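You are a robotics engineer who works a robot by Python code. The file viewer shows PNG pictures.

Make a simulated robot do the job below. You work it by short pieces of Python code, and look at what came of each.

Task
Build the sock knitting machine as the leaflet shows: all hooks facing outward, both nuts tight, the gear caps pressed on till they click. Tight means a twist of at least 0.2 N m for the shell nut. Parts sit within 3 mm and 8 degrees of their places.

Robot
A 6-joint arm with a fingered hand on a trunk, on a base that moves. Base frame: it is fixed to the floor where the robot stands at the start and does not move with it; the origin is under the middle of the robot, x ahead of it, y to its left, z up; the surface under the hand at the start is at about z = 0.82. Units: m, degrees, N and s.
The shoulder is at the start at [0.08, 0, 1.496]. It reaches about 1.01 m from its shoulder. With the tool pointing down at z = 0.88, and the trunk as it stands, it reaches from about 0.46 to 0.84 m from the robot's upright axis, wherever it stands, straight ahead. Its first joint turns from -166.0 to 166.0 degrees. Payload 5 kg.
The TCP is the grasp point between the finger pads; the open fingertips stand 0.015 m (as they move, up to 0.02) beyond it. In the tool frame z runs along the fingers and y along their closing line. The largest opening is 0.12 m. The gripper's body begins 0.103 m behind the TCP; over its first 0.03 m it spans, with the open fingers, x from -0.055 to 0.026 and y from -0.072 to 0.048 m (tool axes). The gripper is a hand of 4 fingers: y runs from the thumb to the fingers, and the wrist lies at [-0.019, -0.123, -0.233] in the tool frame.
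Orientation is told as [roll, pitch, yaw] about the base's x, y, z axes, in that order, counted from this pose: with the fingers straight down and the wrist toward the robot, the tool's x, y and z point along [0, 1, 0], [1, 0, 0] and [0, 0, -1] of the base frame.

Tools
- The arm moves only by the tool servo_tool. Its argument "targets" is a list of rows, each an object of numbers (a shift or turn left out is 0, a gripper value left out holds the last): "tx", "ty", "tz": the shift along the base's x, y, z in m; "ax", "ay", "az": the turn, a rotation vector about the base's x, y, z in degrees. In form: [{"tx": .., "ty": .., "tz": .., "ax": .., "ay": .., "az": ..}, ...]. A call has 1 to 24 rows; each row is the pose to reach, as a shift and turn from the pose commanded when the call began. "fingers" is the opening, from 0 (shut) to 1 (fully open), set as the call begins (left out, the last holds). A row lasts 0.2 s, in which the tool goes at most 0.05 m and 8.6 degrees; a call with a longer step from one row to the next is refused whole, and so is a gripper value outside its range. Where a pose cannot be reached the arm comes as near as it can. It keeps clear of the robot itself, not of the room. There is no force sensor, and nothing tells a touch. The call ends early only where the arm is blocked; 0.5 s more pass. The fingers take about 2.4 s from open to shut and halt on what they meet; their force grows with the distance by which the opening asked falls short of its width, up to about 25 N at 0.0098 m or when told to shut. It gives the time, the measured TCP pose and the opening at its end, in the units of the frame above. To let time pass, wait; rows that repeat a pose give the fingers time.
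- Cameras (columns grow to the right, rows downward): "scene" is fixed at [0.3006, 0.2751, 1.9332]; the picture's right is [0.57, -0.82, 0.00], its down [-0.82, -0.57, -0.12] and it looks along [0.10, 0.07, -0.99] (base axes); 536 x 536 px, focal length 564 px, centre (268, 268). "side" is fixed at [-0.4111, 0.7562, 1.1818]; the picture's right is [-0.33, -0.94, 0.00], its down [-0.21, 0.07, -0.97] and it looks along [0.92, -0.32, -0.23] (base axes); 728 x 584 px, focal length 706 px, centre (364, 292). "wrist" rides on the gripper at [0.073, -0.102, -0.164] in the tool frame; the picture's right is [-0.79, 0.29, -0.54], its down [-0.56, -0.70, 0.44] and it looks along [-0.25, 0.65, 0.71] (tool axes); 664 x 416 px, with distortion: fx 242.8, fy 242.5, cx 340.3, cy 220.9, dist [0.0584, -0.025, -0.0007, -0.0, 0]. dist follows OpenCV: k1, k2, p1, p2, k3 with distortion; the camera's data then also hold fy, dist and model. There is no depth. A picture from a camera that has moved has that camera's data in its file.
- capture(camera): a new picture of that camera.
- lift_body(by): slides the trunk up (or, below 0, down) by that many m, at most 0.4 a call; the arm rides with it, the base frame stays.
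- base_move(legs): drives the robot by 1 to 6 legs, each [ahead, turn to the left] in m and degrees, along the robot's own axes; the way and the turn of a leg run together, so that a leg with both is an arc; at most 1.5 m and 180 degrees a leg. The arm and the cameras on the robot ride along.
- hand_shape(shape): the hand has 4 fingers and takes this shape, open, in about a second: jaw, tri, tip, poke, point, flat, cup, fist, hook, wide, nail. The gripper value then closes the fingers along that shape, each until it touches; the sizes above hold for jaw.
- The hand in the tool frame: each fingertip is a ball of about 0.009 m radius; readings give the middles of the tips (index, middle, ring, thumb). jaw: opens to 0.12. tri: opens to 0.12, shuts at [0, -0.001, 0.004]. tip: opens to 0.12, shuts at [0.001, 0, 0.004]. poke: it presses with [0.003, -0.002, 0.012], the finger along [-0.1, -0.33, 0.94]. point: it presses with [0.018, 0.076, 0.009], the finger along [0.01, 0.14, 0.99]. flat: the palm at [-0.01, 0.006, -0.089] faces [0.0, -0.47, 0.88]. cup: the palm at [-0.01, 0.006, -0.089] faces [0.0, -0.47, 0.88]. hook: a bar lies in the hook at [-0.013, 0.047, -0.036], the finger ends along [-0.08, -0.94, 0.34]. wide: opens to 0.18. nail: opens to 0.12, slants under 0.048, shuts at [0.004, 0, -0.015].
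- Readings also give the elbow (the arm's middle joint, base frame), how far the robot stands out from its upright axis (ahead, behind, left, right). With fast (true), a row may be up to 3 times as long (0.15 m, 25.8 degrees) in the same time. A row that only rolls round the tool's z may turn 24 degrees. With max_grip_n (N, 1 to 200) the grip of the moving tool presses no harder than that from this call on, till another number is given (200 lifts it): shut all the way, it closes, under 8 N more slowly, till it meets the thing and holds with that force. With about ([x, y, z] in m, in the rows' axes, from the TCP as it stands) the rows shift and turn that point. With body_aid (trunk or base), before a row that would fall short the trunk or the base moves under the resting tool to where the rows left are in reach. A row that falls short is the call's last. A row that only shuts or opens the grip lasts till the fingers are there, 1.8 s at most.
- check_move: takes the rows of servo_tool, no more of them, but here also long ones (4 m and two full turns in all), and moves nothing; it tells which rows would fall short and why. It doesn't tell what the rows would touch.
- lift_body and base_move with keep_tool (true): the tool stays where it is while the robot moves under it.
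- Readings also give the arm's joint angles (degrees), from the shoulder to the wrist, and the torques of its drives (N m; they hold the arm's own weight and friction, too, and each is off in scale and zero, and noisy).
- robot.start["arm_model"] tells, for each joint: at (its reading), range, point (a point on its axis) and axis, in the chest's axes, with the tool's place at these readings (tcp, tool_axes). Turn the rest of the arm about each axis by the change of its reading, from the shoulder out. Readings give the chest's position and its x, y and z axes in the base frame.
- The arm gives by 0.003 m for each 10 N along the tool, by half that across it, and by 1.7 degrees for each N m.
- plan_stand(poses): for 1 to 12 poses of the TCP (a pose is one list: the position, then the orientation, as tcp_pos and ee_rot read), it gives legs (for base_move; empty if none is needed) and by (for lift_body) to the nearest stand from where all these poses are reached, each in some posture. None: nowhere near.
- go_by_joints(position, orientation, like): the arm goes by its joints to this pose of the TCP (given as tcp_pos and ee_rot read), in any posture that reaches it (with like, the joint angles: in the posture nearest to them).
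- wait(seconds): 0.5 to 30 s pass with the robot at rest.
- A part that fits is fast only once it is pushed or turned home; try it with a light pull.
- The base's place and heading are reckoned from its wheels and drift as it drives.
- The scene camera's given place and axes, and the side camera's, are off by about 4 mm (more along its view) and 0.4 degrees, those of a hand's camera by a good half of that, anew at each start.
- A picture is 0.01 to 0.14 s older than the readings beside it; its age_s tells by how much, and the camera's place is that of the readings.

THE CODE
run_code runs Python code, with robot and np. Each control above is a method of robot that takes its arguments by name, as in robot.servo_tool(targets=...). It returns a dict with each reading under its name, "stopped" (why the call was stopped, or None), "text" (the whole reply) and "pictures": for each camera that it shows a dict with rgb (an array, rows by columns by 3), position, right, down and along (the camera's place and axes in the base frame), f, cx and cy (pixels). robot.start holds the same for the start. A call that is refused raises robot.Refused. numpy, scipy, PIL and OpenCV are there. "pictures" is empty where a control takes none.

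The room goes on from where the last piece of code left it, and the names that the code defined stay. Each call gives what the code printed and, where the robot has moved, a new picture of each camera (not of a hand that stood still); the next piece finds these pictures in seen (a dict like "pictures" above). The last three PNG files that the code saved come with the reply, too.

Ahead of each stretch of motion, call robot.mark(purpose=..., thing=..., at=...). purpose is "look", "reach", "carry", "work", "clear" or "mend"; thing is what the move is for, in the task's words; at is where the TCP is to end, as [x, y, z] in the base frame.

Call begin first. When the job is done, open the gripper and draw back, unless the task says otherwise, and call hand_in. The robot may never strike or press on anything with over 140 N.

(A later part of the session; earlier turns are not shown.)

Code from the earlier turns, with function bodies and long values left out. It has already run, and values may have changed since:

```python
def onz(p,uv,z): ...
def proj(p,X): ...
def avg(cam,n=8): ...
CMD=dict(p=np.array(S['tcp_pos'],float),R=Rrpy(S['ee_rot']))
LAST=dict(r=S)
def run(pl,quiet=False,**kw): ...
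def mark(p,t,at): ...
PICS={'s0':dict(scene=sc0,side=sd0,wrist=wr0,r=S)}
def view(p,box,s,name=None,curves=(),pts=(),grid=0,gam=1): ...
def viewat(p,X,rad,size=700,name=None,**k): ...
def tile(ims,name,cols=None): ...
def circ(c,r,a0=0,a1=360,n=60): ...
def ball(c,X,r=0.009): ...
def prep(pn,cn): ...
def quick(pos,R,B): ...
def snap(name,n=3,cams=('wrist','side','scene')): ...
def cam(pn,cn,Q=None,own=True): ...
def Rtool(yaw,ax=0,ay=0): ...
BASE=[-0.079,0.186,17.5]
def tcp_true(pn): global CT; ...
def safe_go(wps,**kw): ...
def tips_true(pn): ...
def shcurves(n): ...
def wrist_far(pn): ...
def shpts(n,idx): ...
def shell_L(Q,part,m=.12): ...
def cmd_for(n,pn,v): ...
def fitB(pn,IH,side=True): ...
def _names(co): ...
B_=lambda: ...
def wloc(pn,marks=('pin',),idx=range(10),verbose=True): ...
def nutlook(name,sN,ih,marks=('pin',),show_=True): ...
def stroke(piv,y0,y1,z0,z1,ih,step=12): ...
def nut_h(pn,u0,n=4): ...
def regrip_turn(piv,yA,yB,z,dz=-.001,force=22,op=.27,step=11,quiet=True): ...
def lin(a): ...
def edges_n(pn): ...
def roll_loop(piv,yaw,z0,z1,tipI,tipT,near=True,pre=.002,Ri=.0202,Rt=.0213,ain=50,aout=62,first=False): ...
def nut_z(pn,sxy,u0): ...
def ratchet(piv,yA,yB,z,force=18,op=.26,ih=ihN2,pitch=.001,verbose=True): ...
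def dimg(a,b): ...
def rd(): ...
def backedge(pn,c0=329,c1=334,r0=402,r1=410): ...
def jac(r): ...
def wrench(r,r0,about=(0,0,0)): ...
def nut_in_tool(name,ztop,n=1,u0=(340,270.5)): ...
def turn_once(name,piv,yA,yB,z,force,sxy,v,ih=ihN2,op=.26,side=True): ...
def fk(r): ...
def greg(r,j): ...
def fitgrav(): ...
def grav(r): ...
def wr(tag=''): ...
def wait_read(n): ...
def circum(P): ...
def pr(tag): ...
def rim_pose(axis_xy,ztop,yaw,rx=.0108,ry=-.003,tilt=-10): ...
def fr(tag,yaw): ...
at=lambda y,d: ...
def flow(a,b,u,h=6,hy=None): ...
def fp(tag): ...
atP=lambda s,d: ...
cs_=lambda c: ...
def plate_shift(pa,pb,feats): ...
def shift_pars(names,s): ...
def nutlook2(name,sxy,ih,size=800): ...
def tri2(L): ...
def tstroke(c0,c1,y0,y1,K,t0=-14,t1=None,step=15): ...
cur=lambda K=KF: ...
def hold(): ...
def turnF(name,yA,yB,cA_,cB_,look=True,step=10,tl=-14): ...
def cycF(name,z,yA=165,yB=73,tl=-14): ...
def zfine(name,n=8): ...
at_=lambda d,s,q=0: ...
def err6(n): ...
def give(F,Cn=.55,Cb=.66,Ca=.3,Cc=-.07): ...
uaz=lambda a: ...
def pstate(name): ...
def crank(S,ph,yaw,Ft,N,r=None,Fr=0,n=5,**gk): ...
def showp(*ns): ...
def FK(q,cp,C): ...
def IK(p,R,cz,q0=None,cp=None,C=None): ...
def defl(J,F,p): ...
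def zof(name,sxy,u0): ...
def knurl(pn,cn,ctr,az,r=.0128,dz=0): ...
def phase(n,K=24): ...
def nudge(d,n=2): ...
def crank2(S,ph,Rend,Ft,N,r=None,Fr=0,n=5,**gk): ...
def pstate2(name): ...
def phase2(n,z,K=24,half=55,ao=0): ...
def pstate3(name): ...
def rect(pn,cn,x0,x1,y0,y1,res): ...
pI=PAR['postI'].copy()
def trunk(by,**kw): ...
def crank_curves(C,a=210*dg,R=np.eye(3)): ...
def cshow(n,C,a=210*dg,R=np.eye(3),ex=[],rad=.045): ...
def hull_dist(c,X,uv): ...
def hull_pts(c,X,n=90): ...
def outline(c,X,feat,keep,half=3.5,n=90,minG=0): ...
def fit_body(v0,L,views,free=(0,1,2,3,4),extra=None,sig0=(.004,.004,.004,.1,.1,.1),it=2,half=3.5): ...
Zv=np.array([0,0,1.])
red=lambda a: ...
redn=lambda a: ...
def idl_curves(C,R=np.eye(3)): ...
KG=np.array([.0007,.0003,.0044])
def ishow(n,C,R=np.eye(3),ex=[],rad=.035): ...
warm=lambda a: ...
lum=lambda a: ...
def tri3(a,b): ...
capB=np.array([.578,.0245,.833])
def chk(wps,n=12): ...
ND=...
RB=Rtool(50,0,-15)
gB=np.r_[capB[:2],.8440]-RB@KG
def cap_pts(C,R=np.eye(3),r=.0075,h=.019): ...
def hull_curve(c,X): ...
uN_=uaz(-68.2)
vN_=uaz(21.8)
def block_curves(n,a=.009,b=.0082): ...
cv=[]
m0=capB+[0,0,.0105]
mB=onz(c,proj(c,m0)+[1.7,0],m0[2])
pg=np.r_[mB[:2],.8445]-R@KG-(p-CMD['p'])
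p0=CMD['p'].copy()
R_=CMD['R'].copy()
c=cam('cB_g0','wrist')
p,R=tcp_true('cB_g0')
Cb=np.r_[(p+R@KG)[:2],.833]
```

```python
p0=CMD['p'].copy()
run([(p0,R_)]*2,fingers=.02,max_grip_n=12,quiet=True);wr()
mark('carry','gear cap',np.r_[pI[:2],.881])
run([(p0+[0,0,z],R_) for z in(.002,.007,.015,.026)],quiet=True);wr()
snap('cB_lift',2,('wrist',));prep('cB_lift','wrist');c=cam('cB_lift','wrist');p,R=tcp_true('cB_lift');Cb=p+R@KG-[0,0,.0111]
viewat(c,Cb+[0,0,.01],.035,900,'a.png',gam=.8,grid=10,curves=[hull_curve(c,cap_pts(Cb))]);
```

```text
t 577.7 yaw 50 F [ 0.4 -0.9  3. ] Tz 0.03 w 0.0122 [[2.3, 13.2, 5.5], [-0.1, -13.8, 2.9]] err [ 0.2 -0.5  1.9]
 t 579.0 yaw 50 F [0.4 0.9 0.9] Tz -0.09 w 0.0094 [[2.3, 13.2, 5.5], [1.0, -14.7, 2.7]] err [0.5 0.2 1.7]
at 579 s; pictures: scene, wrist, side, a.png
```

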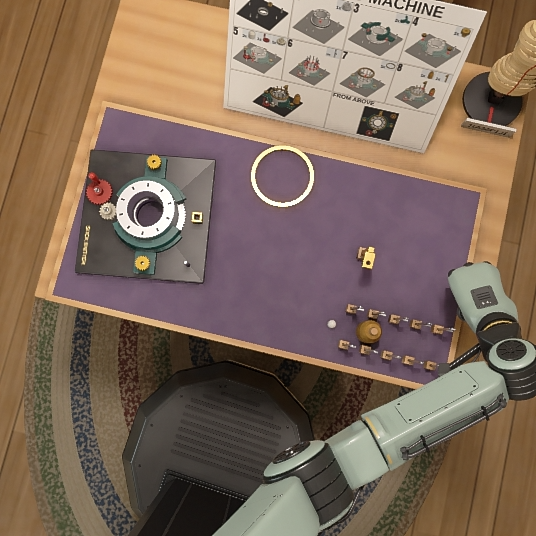

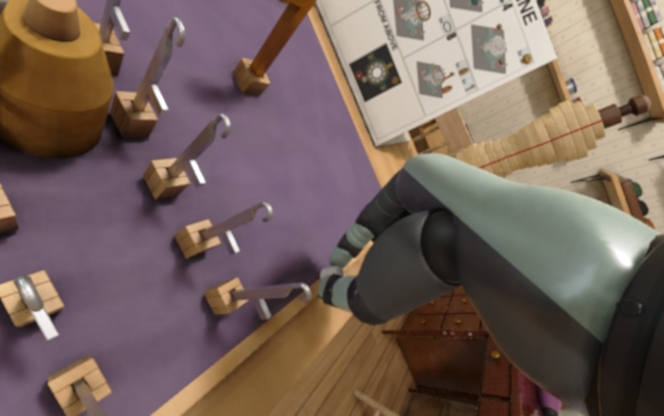

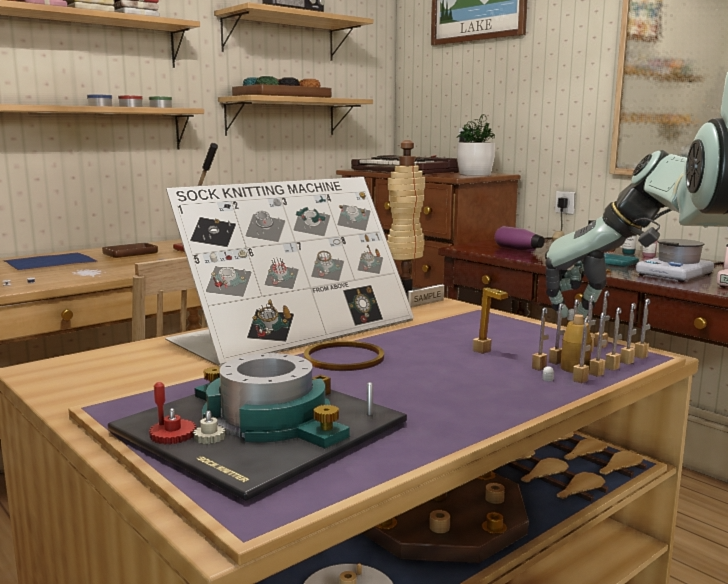

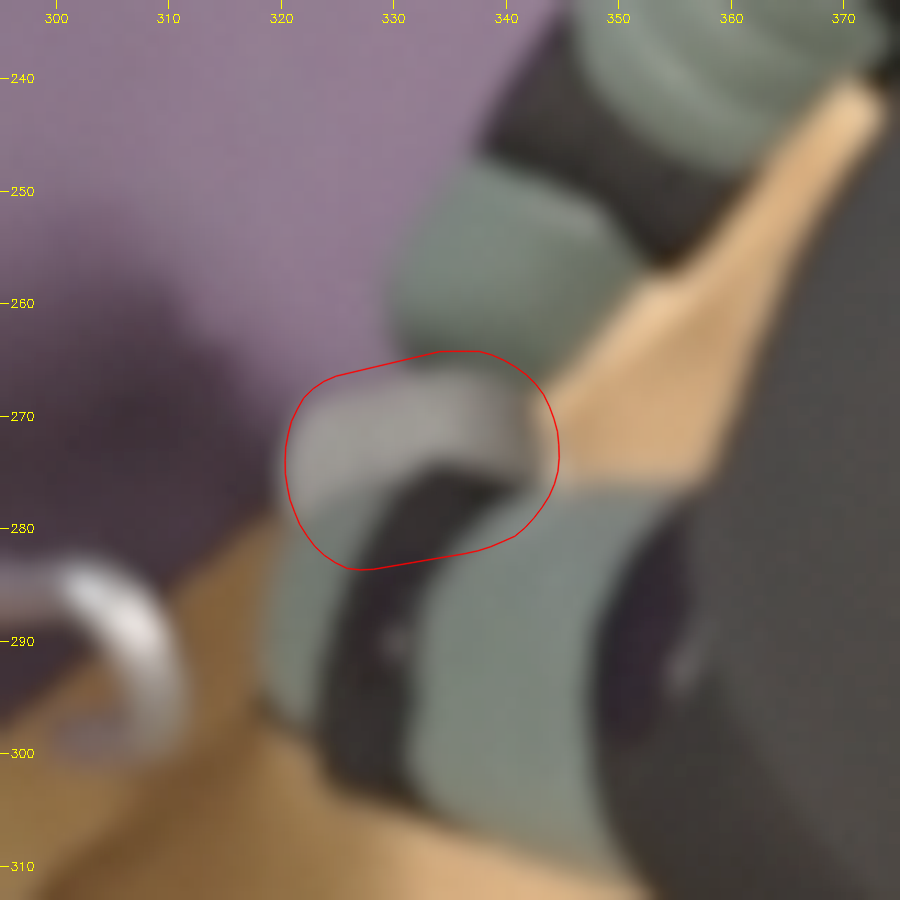

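```python
RI2=Rtool(30,0,-15);KC=KG+[0,-.0008,0]
tg=np.r_[pI[:2],.8930]-RI2@KC-np.array([-.0005,-.001,-.0012])
safe_go([(CMD['p']+[.004,.01,.105],RB),(np.array([.50,.27,.985]),Rtool(42,0,-15)),(tg+[.004,-.002,.05],RI2),(tg,RI2,.015)],rad=.03)
snap('cB_over',4,('wrist','side'));PICS['cB_over']['side']=avg('side',4);wloc('cB_over',(),idx=(4,5,6,7));p,R=tcp_true('cB_over');Cb=p+R@KC-[0,0,.0113];print((Cb-pI)*1e3)
def capshow(n,Cb,P,R=np.eye(3),rad=.025): tile([viewat(cam(n,c_),Cb+[0,0,.002],rad,900,gam=.7,grid=5,curves=[hull_curve(cam(n,c_),cap_pts(Cb,R)),circ(P,.0025),circ(P-[0,0,.0114],.009)]) for c_ in('wrist','side')],'a.png')
capshow('cB_over',Cb,pI)
```

```text
t 584.0 tcp [0.3214, 0.6774, 0.8969] [-15.0, 0.1, 29.9] err mm [ 0.1  0.5 -1.7] deg [-0.05  0.09 -0.1 ] w 0.0007 stop None
   q [-48.6, 14.9, 0.0, 83.2, -32.5, -75.5, 32.9] tq [-0.3, 17.51, 1.36, 10.62, -1.03, 0.78, 0.18] chest [-0.0798, 0.186, 1.5008]
4:(0.00,0.03 q0.02) 5:(-0.01,-0.03 q0.03) 6:(0.04,-0.06 q0.02) 7:(-0.20,-0.15 q0.04) [] 
true-read [-0.78 -1.07 -0.32] true-cmd [-0.67 -0.56 -2.05]
[-0.1723  0.4331  4.7438]
at 584 s; pictures: scene, wrist, side, a.png
```

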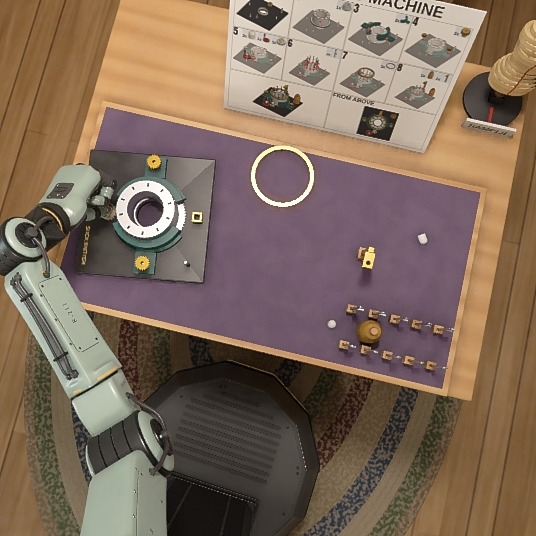

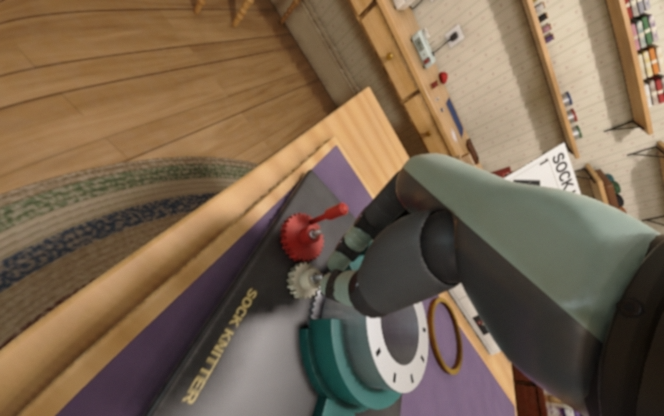

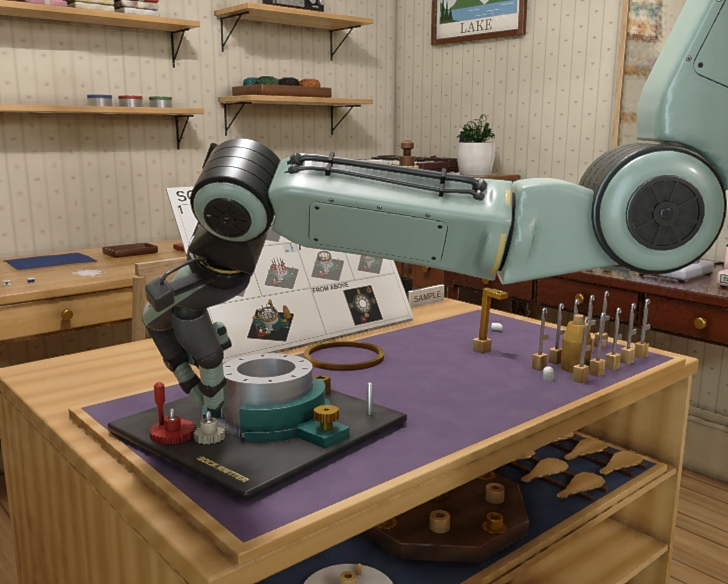

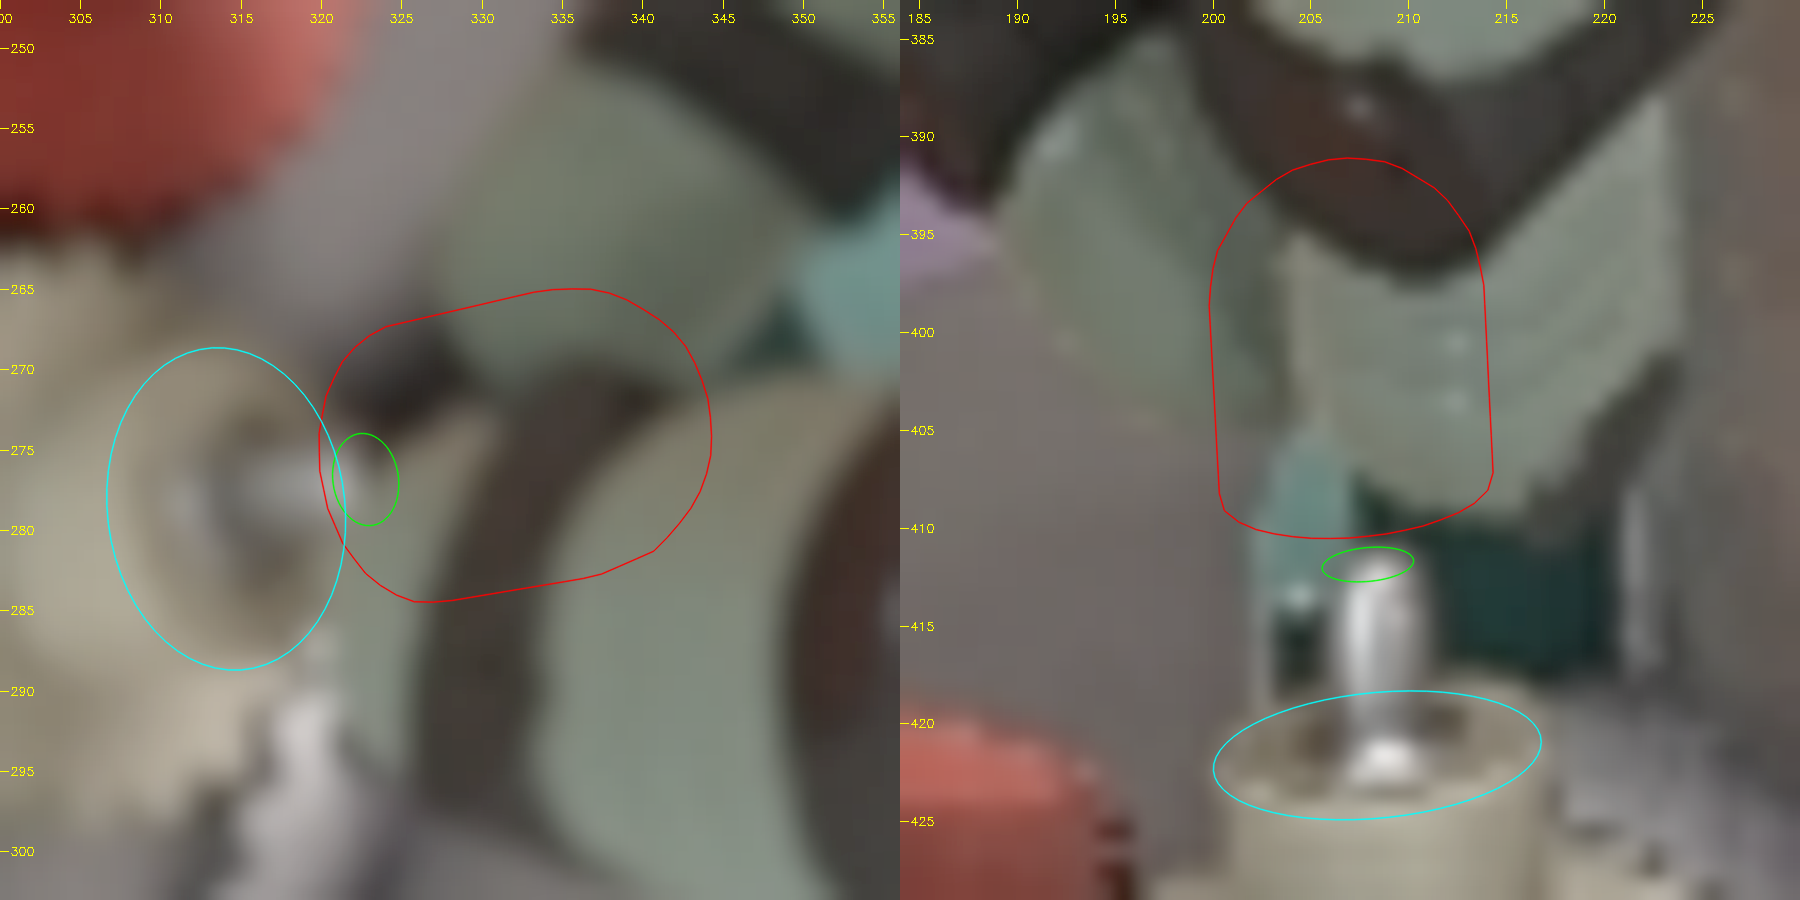

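```python
import inspect
snap('capB_lie',12,('scene','side'))
a=cam('capB_lie','scene');b=cam('capB_lie','side')
tile([view(a,(0,0,536,536),1.8),view(b,(180,150,640,500),2.2)],'a.png')
tile([view(a,(402,218,442,258),22,gam=.7,grid=5),view(b,(477,307,517,347),22,gam=.7,grid=5)],'b.png')
```

```text
(p, box, s, name=None, curves=(), pts=(), grid=0, gam=1)
at 584 s; pictures: b.png
```

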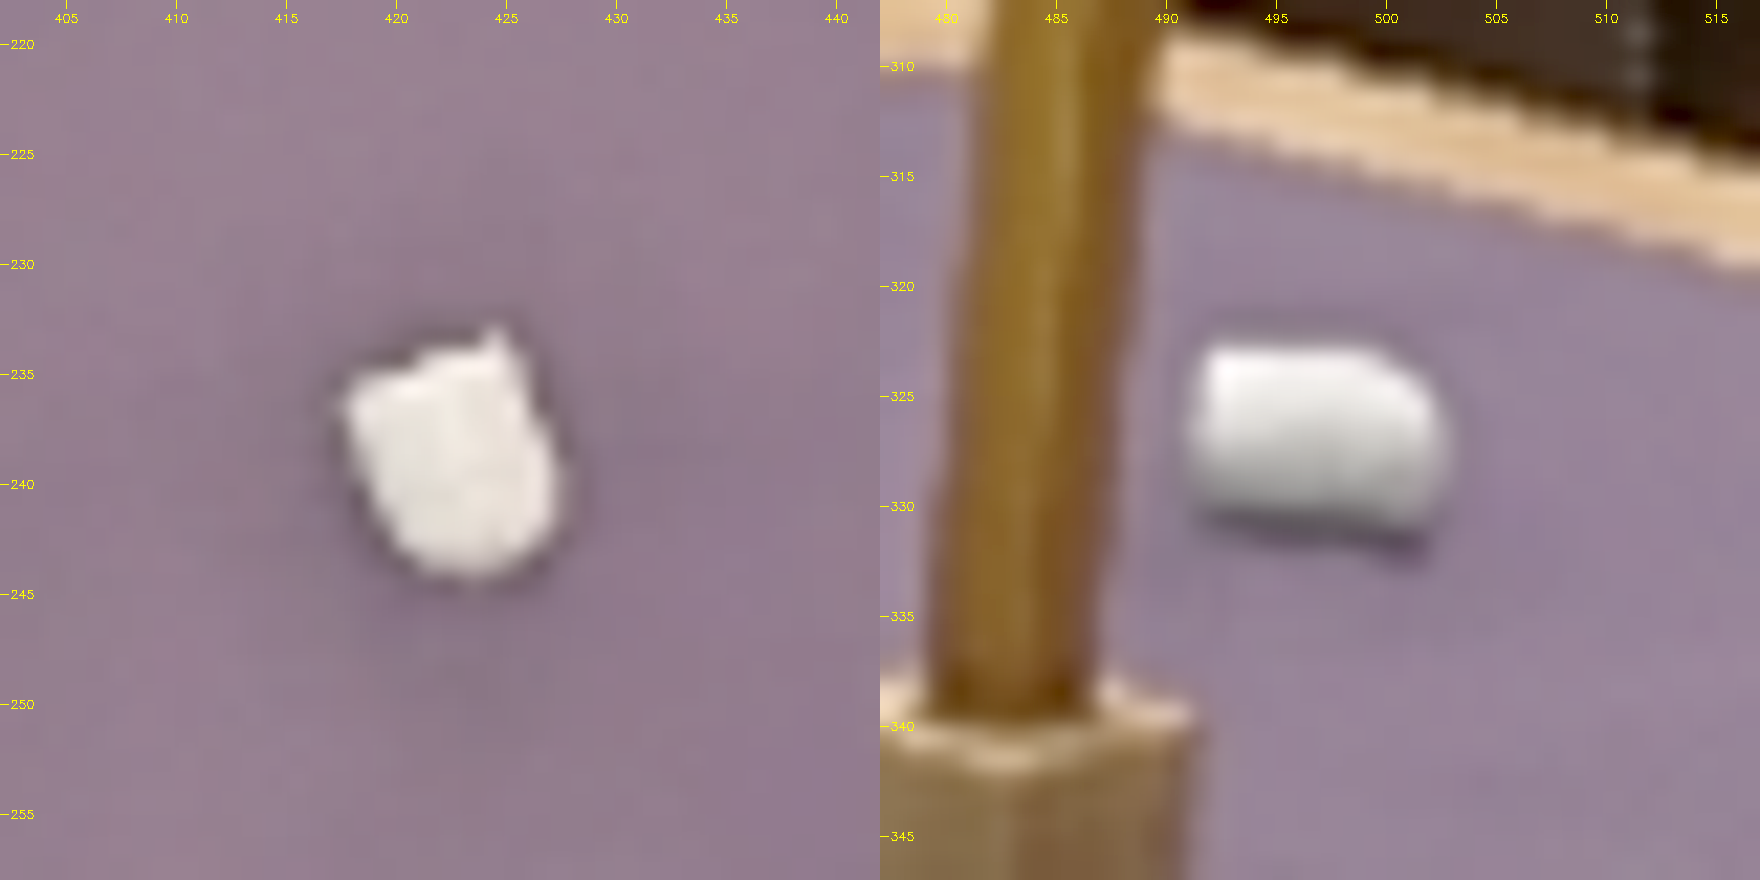

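```python
tile([view(a,(0,0,536,536),1.7),view(b,(180,150,640,500),2.2)],'a.png')
X,res=tri3((422.6,239),(496.8,326.7));print(X,res)
p1=onz(a,np.array([421.3,234.3]),.8405);p2=onz(a,np.array([424.0,244]),.8405);print(p1,p2,np.degrees(np.arctan2(*(p2-p1)[1::-1])),np.linalg.norm(p2-p1))
```

```text
[0.6312 0.1414 0.8417] [array([-0., -0.]), array([0., 0.])]
[0.638  0.1484 0.8405] [0.6249 0.1335 0.8405] -131.37512370545605 0.01983206688568438
at 584 s; pictures: none, as the robot has not moved
```

```python
tile([view(a,(0,0,536,536),1.7),view(b,(220,180,620,480),2.2)],'a.png')
w=cam('cB_g0','wrist');view(w,(0,0,664,416),2.8,'b.png',gam=.8)
w=cam('cB_lift','wrist');view(w,(0,0,664,416),2.8,'c.png',gam=.8)
```

```text
at 584 s; pictures: a.png, b.png, c.png
```

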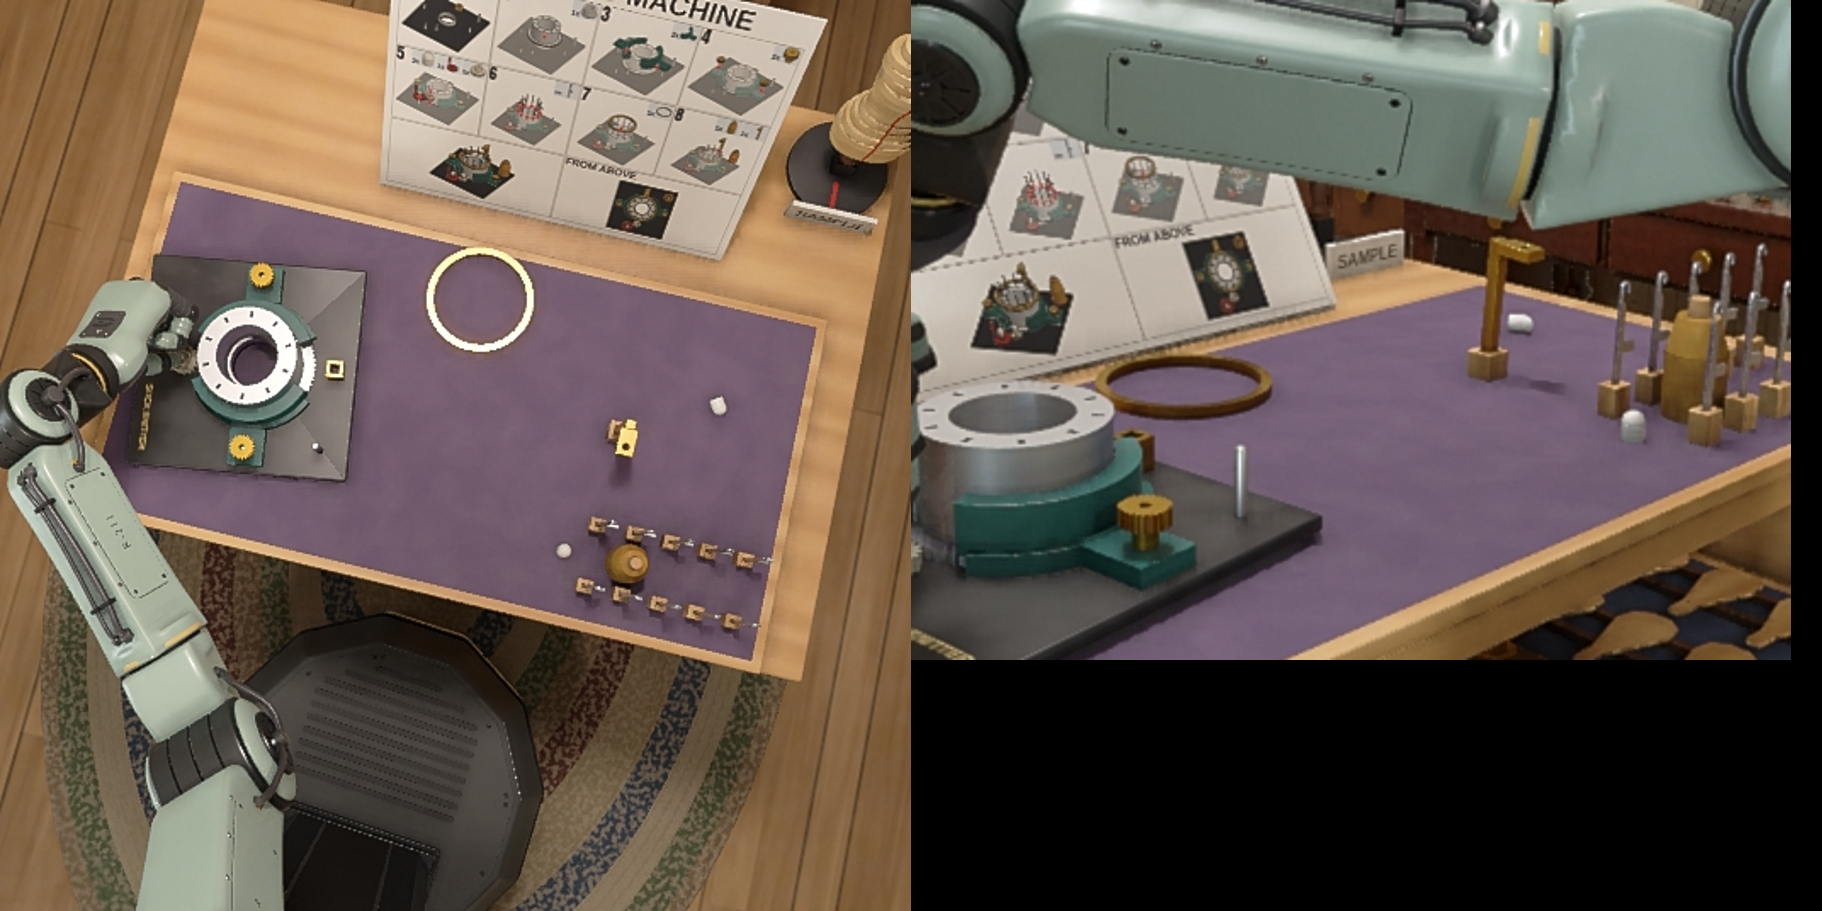

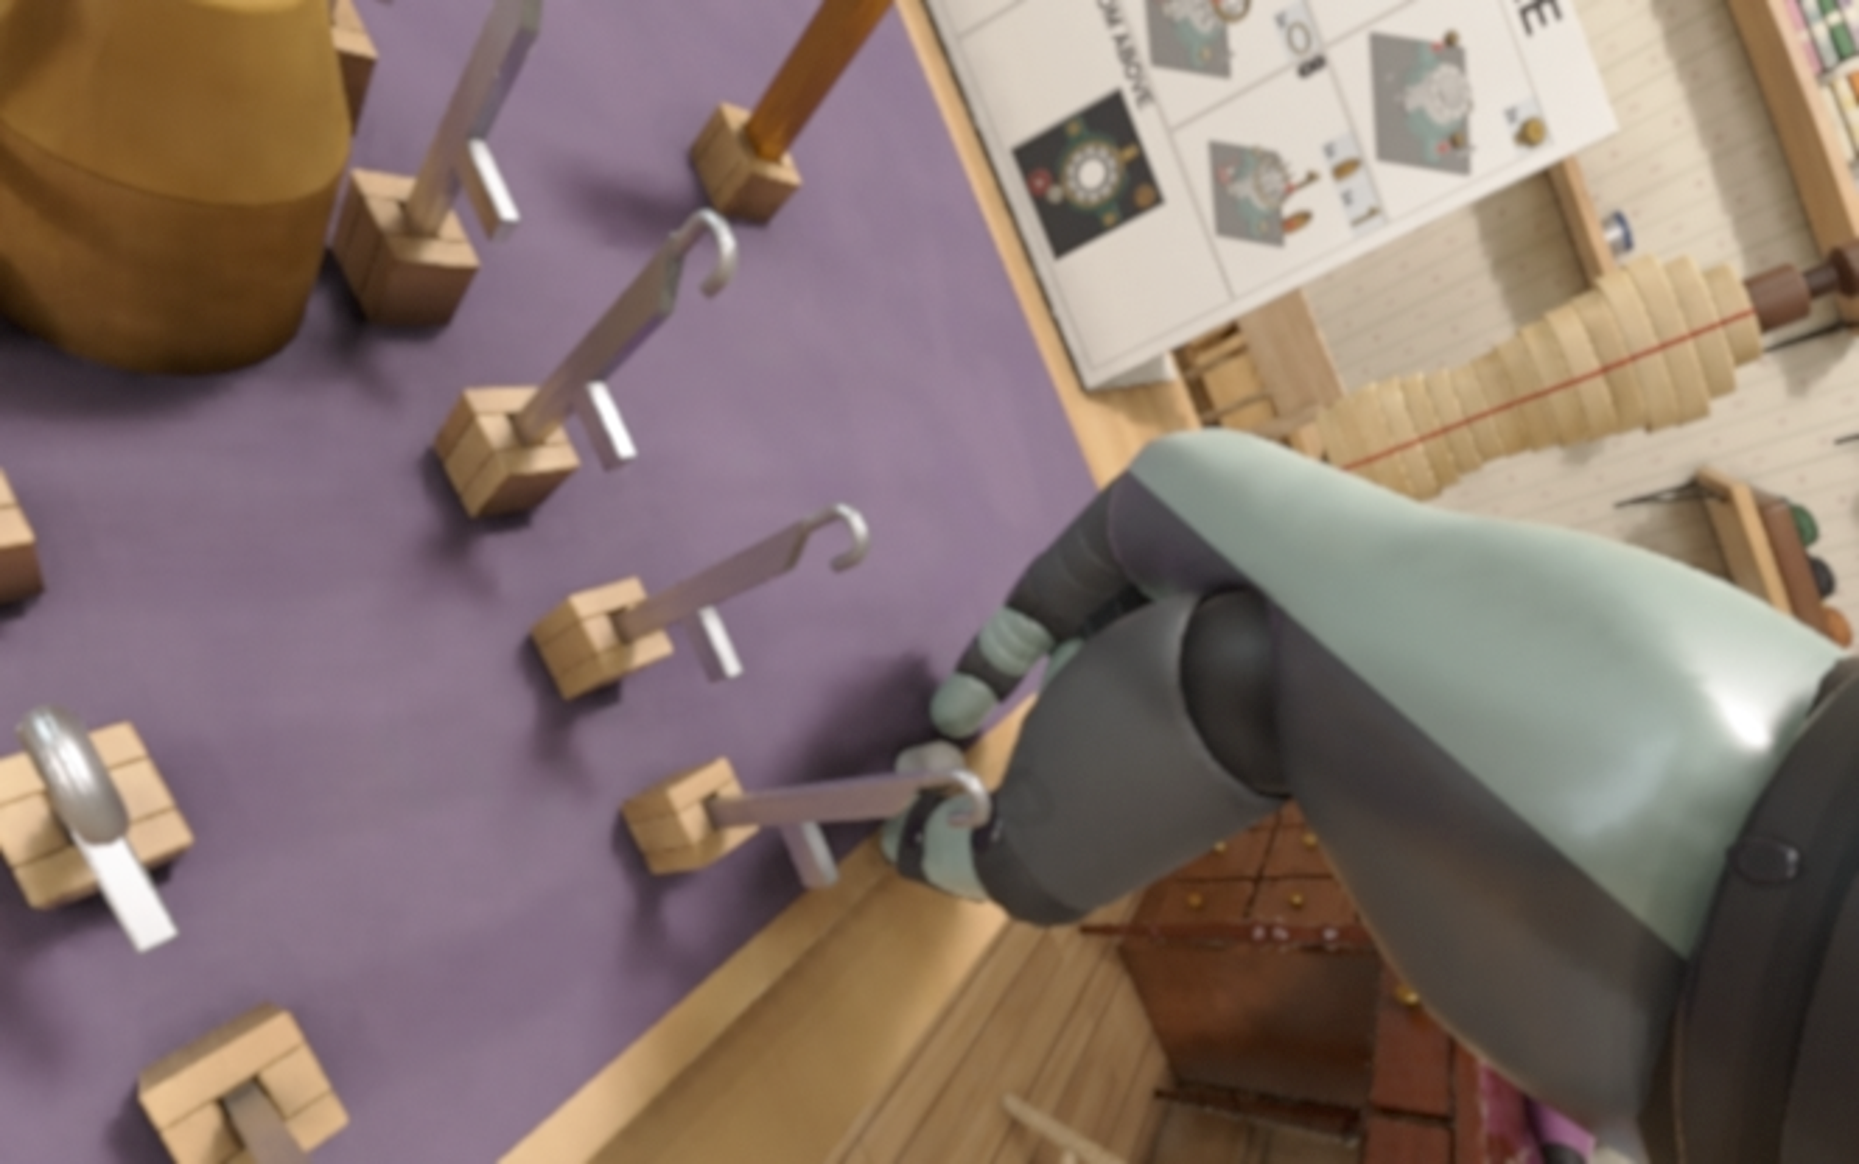

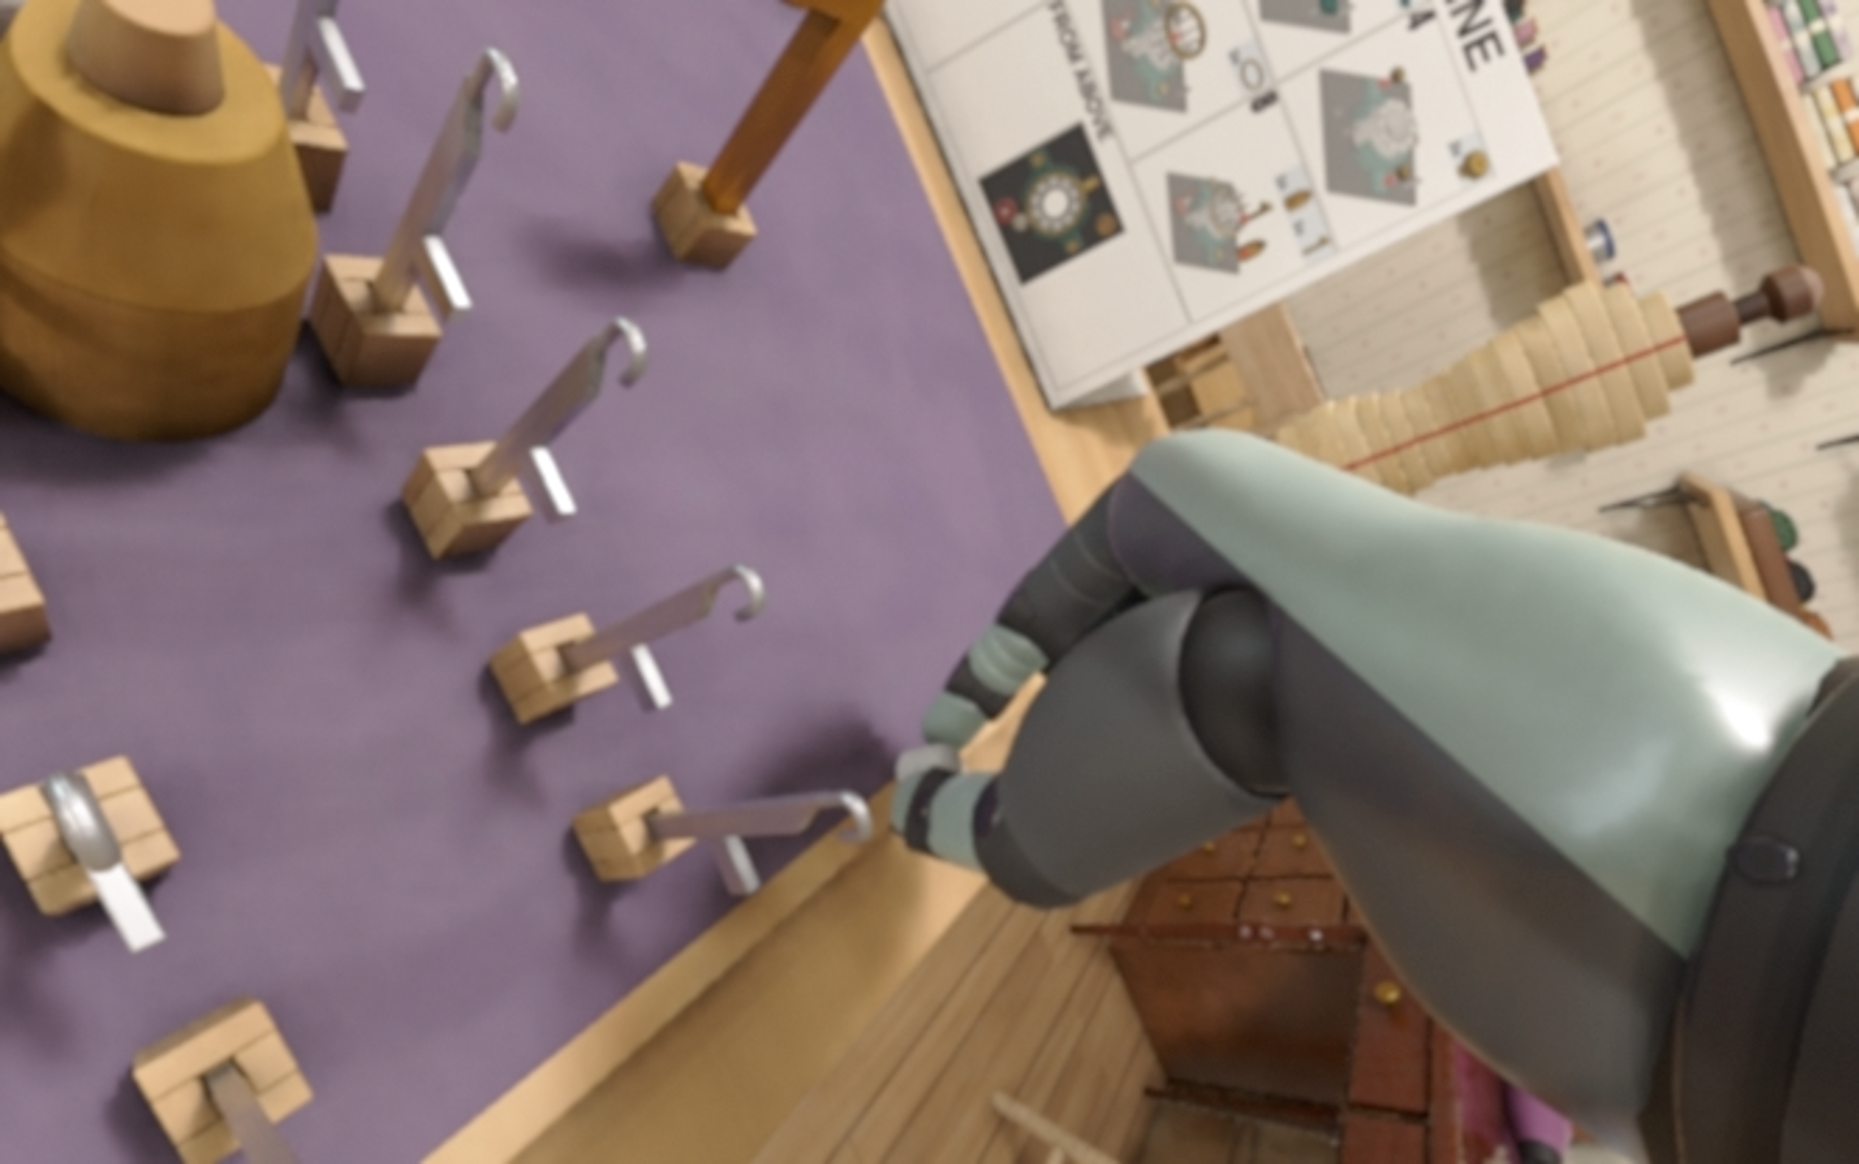

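```python
ks=list(PICS.keys());print(ks[-40:])
for k in ks[-26:]:
    r=PICS[k]['r'];ft=np.array(r['fingertips']);print(k,'t %.0f'%r['time_s'],np.round(r['tcp_pos'],4),np.round(r['ee_rot']),'w',r['grip_width'],'gap %.1f'%(1e3*np.linalg.norm(ft[0]-ft[3])),np.round(ft*1e3,1).tolist())
ims=[]
for k in ('cB_pre','cB_g0','cB_lift'):
    w=cam(k,'wrist');T=tips_true(k);ims.append(view(w,(300,235,370,315),9,gam=.7,grid=10,curves=[hull_curve(w,ball(T[0],.009)) if False else circ(T[0],.0003),circ(T[3],.0003)]))
tile(ims,'a.png')
```

```text
['pF3', 'pF4', 'pF4b', 'pF5', 'pF6', 'pF7', 'pF8', 'pF9', 'pF10', 'pF11', 'pF12', 'pF13', 'pF14', 'pF15', 'pF16', 'pF17', 'pF18', 'pF19', 'pF20', 'pF21', 'pF22', 'now', 'cr_hov', 'map1', 'cr_pre', 'cr_g0', 'cr_lift', 'cr_over', 'cr_down', 'id_pre', 'id_g0', 'id_lift', 'id_over', 'id_down', 'map2', 'cB_pre', 'cB_g0', 'cB_lift', 'cB_over', 'capB_lie']
pF16 t 507 [0.4474 0.6684 0.8891] [-15.   0. 160.] w 0.0 gap 52.0 [[4.3, -0.2, 2.8], [-12.2, -3.6, -56.2], [-33.0, -8.6, -65.3], [7.8, -4.0, -48.9]]
pF17 t 509 [0.4476 0.6686 0.8893] [-16.   0. 160.] w 0.0 gap 52.9 [[4.8, 0.0, 3.8], [-12.2, -3.6, -56.2], [-33.0, -8.6, -65.3], [7.8, -4.0, -48.9]]
pF18 t 510 [0.4465 0.6631 0.8929] [ -9.   0. 158.] w 0.0 gap 52.1 [[3.9, 0.0, 2.9], [-12.2, -3.6, -56.2], [-33.0, -8.6, -65.3], [7.8, -4.0, -48.9]]
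pF19 t 512 [0.4458 0.6626 0.8925] [ -9.  -0. 158.] w 0.0 gap 52.1 [[3.9, 0.0, 2.9], [-12.2, -3.6, -56.2], [-33.0, -8.6, -65.3], [7.8, -4.0, -48.9]]
pF20 t 513 [0.4485 0.6617 0.8943] [ -9.  -1. 158.] w 0.0 gap 54.1 [[3.2, 3.2, 4.5], [-12.0, -5.1, -55.7], [-33.0, -8.6, -65.3], [7.8, -4.0, -48.9]]
pF21 t 514 [0.4503 0.662  0.8937] [ -9.  -1. 158.] w 0.0 gap 54.2 [[2.7, 4.6, 4.4], [-11.8, -4.1, -55.9], [-33.0, -8.6, -65.3], [7.8, -4.0, -48.9]]
pF22 t 515 [0.4498 0.6641 0.8941] [ -9.  -1. 158.] w 0.0 gap 53.7 [[4.0, 1.7, 4.4], [-11.8, -4.1, -55.9], [-33.0, -8.6, -65.3], [7.8, -4.0, -48.9]]
now t 515 [0.4498 0.6641 0.8941] [ -9.  -1. 158.] w 0.0 gap 53.7 [[4.0, 1.7, 4.4], [-11.8, -4.1, -55.9], [-33.0, -8.6, -65.3], [7.8, -4.0, -48.9]]
cr_hov t 524 [0.4801 0.7854 0.987 ] [ -0.   0. -22.] w 0.1148 gap 133.2 [[-0.3, 66.0, 3.4], [-11.8, -4.1, -55.9], [-33.0, -8.6, -65.3], [0.2, -67.2, 3.0]]
map1 t 524 [0.4801 0.7854 0.987 ] [ -0.   0. -22.] w 0.1148 gap 133.2 [[-0.3, 66.0, 3.4], [-11.8, -4.1, -55.9], [-33.0, -8.6, -65.3], [0.2, -67.2, 3.0]]
cr_pre t 525 [0.4809 0.786  0.8796] [ -0.   0. -22.] w 0.1119 gap 135.8 [[-0.3, 66.0, 3.4], [-11.8, -4.1, -55.9], [-33.0, -8.6, -65.3], [-0.4, -69.8, 2.1]]
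cr_g0 t 533 [0.4799 0.7881 0.855 ] [ -0.   0. -22.] w 0.0322 gap 51.5 [[0.6, 25.0, 5.1], [-11.8, -4.1, -55.9], [-33.0, -8.1, -65.6], [-0.9, -26.5, 3.9]]
cr_lift t 537 [0.4803 0.7867 0.8687] [ -0.   0. -22.] w 0.0153 gap 30.5 [[2.3, 13.7, 3.8], [-11.4, -3.3, -69.2], [-33.3, -5.0, -78.2], [0.0, -16.7, 2.9]]
cr_over t 544 [0.3404 0.7142 0.9058] [ -0.   0. 158.] w 0.0152 gap 30.5 [[2.3, 13.7, 3.8], [-11.4, -3.3, -69.2], [-33.3, -5.0, -78.2], [1.4, -16.8, 3.0]]
cr_down t 548 [0.3418 0.7134 0.8698] [ -2.  -1. 158.] w 0.0148 gap 29.5 [[2.3, 13.7, 3.8], [-11.4, -3.3, -69.2], [-33.3, -5.0, -78.2], [-0.3, -15.7, 2.7]]
id_pre t 555 [0.5758 0.5583 0.8796] [-15.   0.  20.] w 0.037 gap 54.4 [[0.5, 25.8, 4.1], [-10.3, -4.6, -55.4], [-33.5, -8.1, -66.2], [0.1, -28.6, 3.0]]
id_g0 t 557 [0.5765 0.5639 0.8569] [-15.   0.  20.] w 0.024 gap 37.6 [[1.6, 18.6, 4.2], [-11.8, -3.8, -57.3], [-33.5, -8.1, -66.2], [0.2, -19.0, 2.9]]
id_lift t 560 [0.5754 0.5628 0.8744] [-15.   0.  20.] w 0.0119 gap 30.0 [[1.9, 15.2, 5.2], [-11.2, -2.2, -69.3], [-33.0, -6.2, -77.5], [0.1, -14.6, 2.8]]
id_over t 562 [0.3195 0.6789 0.9054] [-15.   0.  20.] w 0.0119 gap 30.0 [[1.9, 15.2, 5.2], [-11.2, -2.2, -69.3], [-33.0, -6.2, -77.5], [0.1, -14.6, 2.8]]
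id_down t 566 [0.3207 0.6759 0.8674] [-15.   0.  20.] w 0.0124 gap 29.9 [[3.1, 15.1, 4.9], [-11.2, -2.2, -69.3], [-33.2, -4.8, -78.3], [0.1, -14.6, 2.8]]
map2 t 570 [0.3205 0.676  1.0151] [-15.   0.  20.] w 0.027 gap 45.8 [[0.6, 22.9, 4.9], [-11.4, -3.5, -55.9], [-32.6, -8.6, -66.5], [-0.3, -22.8, 2.8]]
cB_pre t 575 [0.5777 0.0233 0.8712] [-15.   0.  50.] w 0.0308 gap 49.5 [[0.6, 23.9, 4.8], [-11.4, -3.5, -55.9], [-32.6, -8.6, -66.5], [-0.4, -25.5, 2.8]]
cB_g0 t 576 [0.5791 0.0251 0.8478] [-15.   0.  50.] w 0.0227 gap 44.0 [[1.8, 21.1, 5.2], [-10.6, -3.5, -54.9], [-33.0, -7.7, -65.3], [0.5, -22.9, 4.0]]
cB_lift t 579 [0.5792 0.0259 0.8739] [-15.   0.  50.] w 0.0094 gap 28.1 [[2.3, 13.2, 5.5], [-11.0, -3.5, -69.8], [-33.3, -5.1, -76.6], [1.0, -14.7, 2.7]]
cB_over t 584 [0.3214 0.6774 0.8969] [-15.   0.  30.] w 0.0007 gap 22.3 [[3.6, 10.0, 5.3], [-12.7, -4.1, -55.7], [-33.5, -7.6, -66.1], [0.1, -12.0, 4.3]]
capB_lie t 584 [0.3214 0.6774 0.8969] [-15.   0.  30.] w 0.0007 gap 22.3 [[3.6, 10.0, 5.3], [-12.7, -4.1, -55.7], [-33.5, -7.6, -66.1], [0.1, -12.0, 4.3]]
at 584 s; pictures: a.png
```

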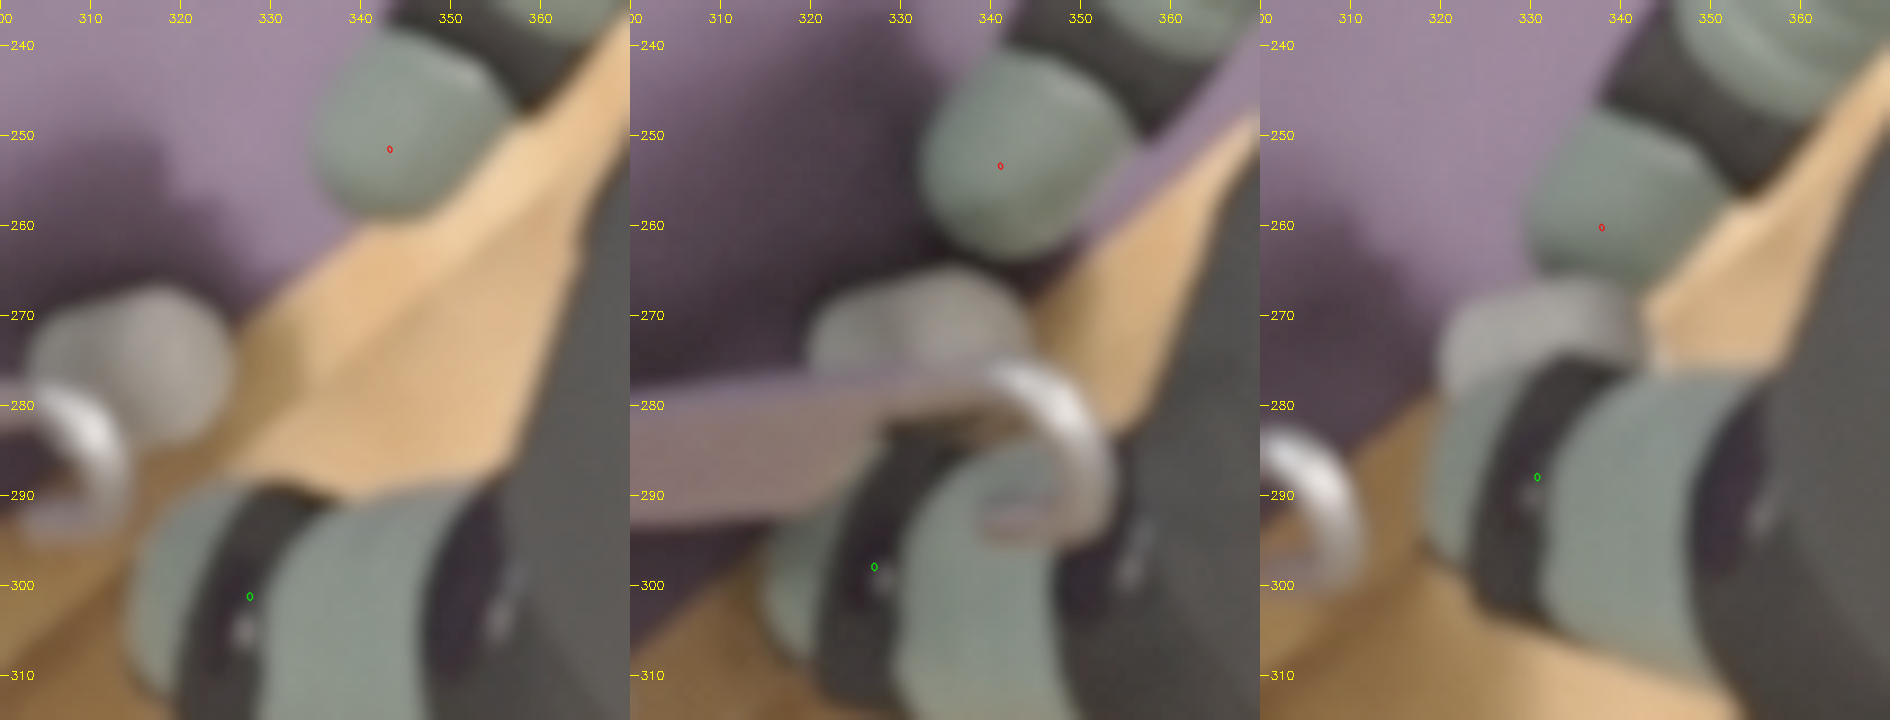

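```python
cB=np.array([0.6312,0.1412,0.8405])
Rp=Rtool(-41.4,0,28)
print(np.round(Rp,2))
B4=BASE+[1.50] if isinstance(BASE,list) else list(BASE)+[1.50]
print(quick(cB,Rp,B4),quick(cB-Rp[:,2]*.07,Rp,B4))
for yw in (40,50,60,70,80):
    Rq=Rtool(yw,0,-62);print(yw,quick(pI+[0,0,.01],Rq,B4),chk([(pI+[0,0,.1],Rtool(yw,0,-30)),(pI+[0,0,.01],Rq)]))
print(chk([(CMD['p']+[0,0,.1],CMD['R']),(cB+[0,0,.15],Rp),(cB,Rp)]))
for px in ((425,152),(225,108),(485,10),(463,125),(515,137)): print(px,onz(a,np.array(px,float),.833))
print(LAST['r']['text'])
```

```text
[[ 0.58  0.75  0.31]
 [ 0.66 -0.66  0.35]
 [ 0.47  0.   -0.88]]
(np.float64(0.656), 32, np.float64(1.11), 40) (np.float64(0.602), 44, np.float64(1.11), 35)
40 (np.float64(0.732), 79, np.float64(1.17), 43) ok
50 (np.float64(0.703), 72, np.float64(1.14), 34) ok
60 (np.float64(0.674), 64, np.float64(1.12), 27) ok
70 (np.float64(0.649), 54, np.float64(1.1), 21) ok
80 (np.float64(0.626), 42, np.float64(1.1), 14) ok
ok
(425, 152) [0.7854 0.2336 0.833 ]
(225, 108) [0.6294 0.6173 0.833 ]
(485, 10) [1.1131 0.2989 0.833 ]
(463, 125) [0.877  0.2017 0.833 ]
(515, 137) [0.9159 0.1023 0.833 ]
time_s: 584.0
tcp_pos: [0.3214, 0.6774, 0.8969]
ee_rot: [-15.0, 0.1, 29.9]
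grip_width: 0.0007
shape: tip
fingertips: [[0.0036, 0.01, 0.0053], [-0.0127, -0.0041, -0.0557], [-0.0335, -0.0076, -0.0661], [0.0001, -0.012, 0.0043]]
joint angles: [-48.6, 14.9, 0.0, 83.2, -32.5, -75.5, 32.9]
joint torques: [-0.3, 17.51, 1.36, 10.62, -1.03, 0.78, 0.18]
elbow: [0.0567, 0.3388, 1.1195]
joints allow a turn about the tool's z of: [70.0, -130.0]
trunk travel left (down, up): [-0.782, 0.058]
robot x, y, heading: [-0.0808, 0.1861, 17.5]
stands out: [0.581, 0.296, 0.458, 0.338]
chest position: [-0.0798, 0.186, 1.5008]
chest axes: [[0.9542, 0.2991, 0.0], [-0.2991, 0.9542, -0.0001], [0.0, 0.0, 1.0]]
at 584 s; pictures: scene, wrist, side
```

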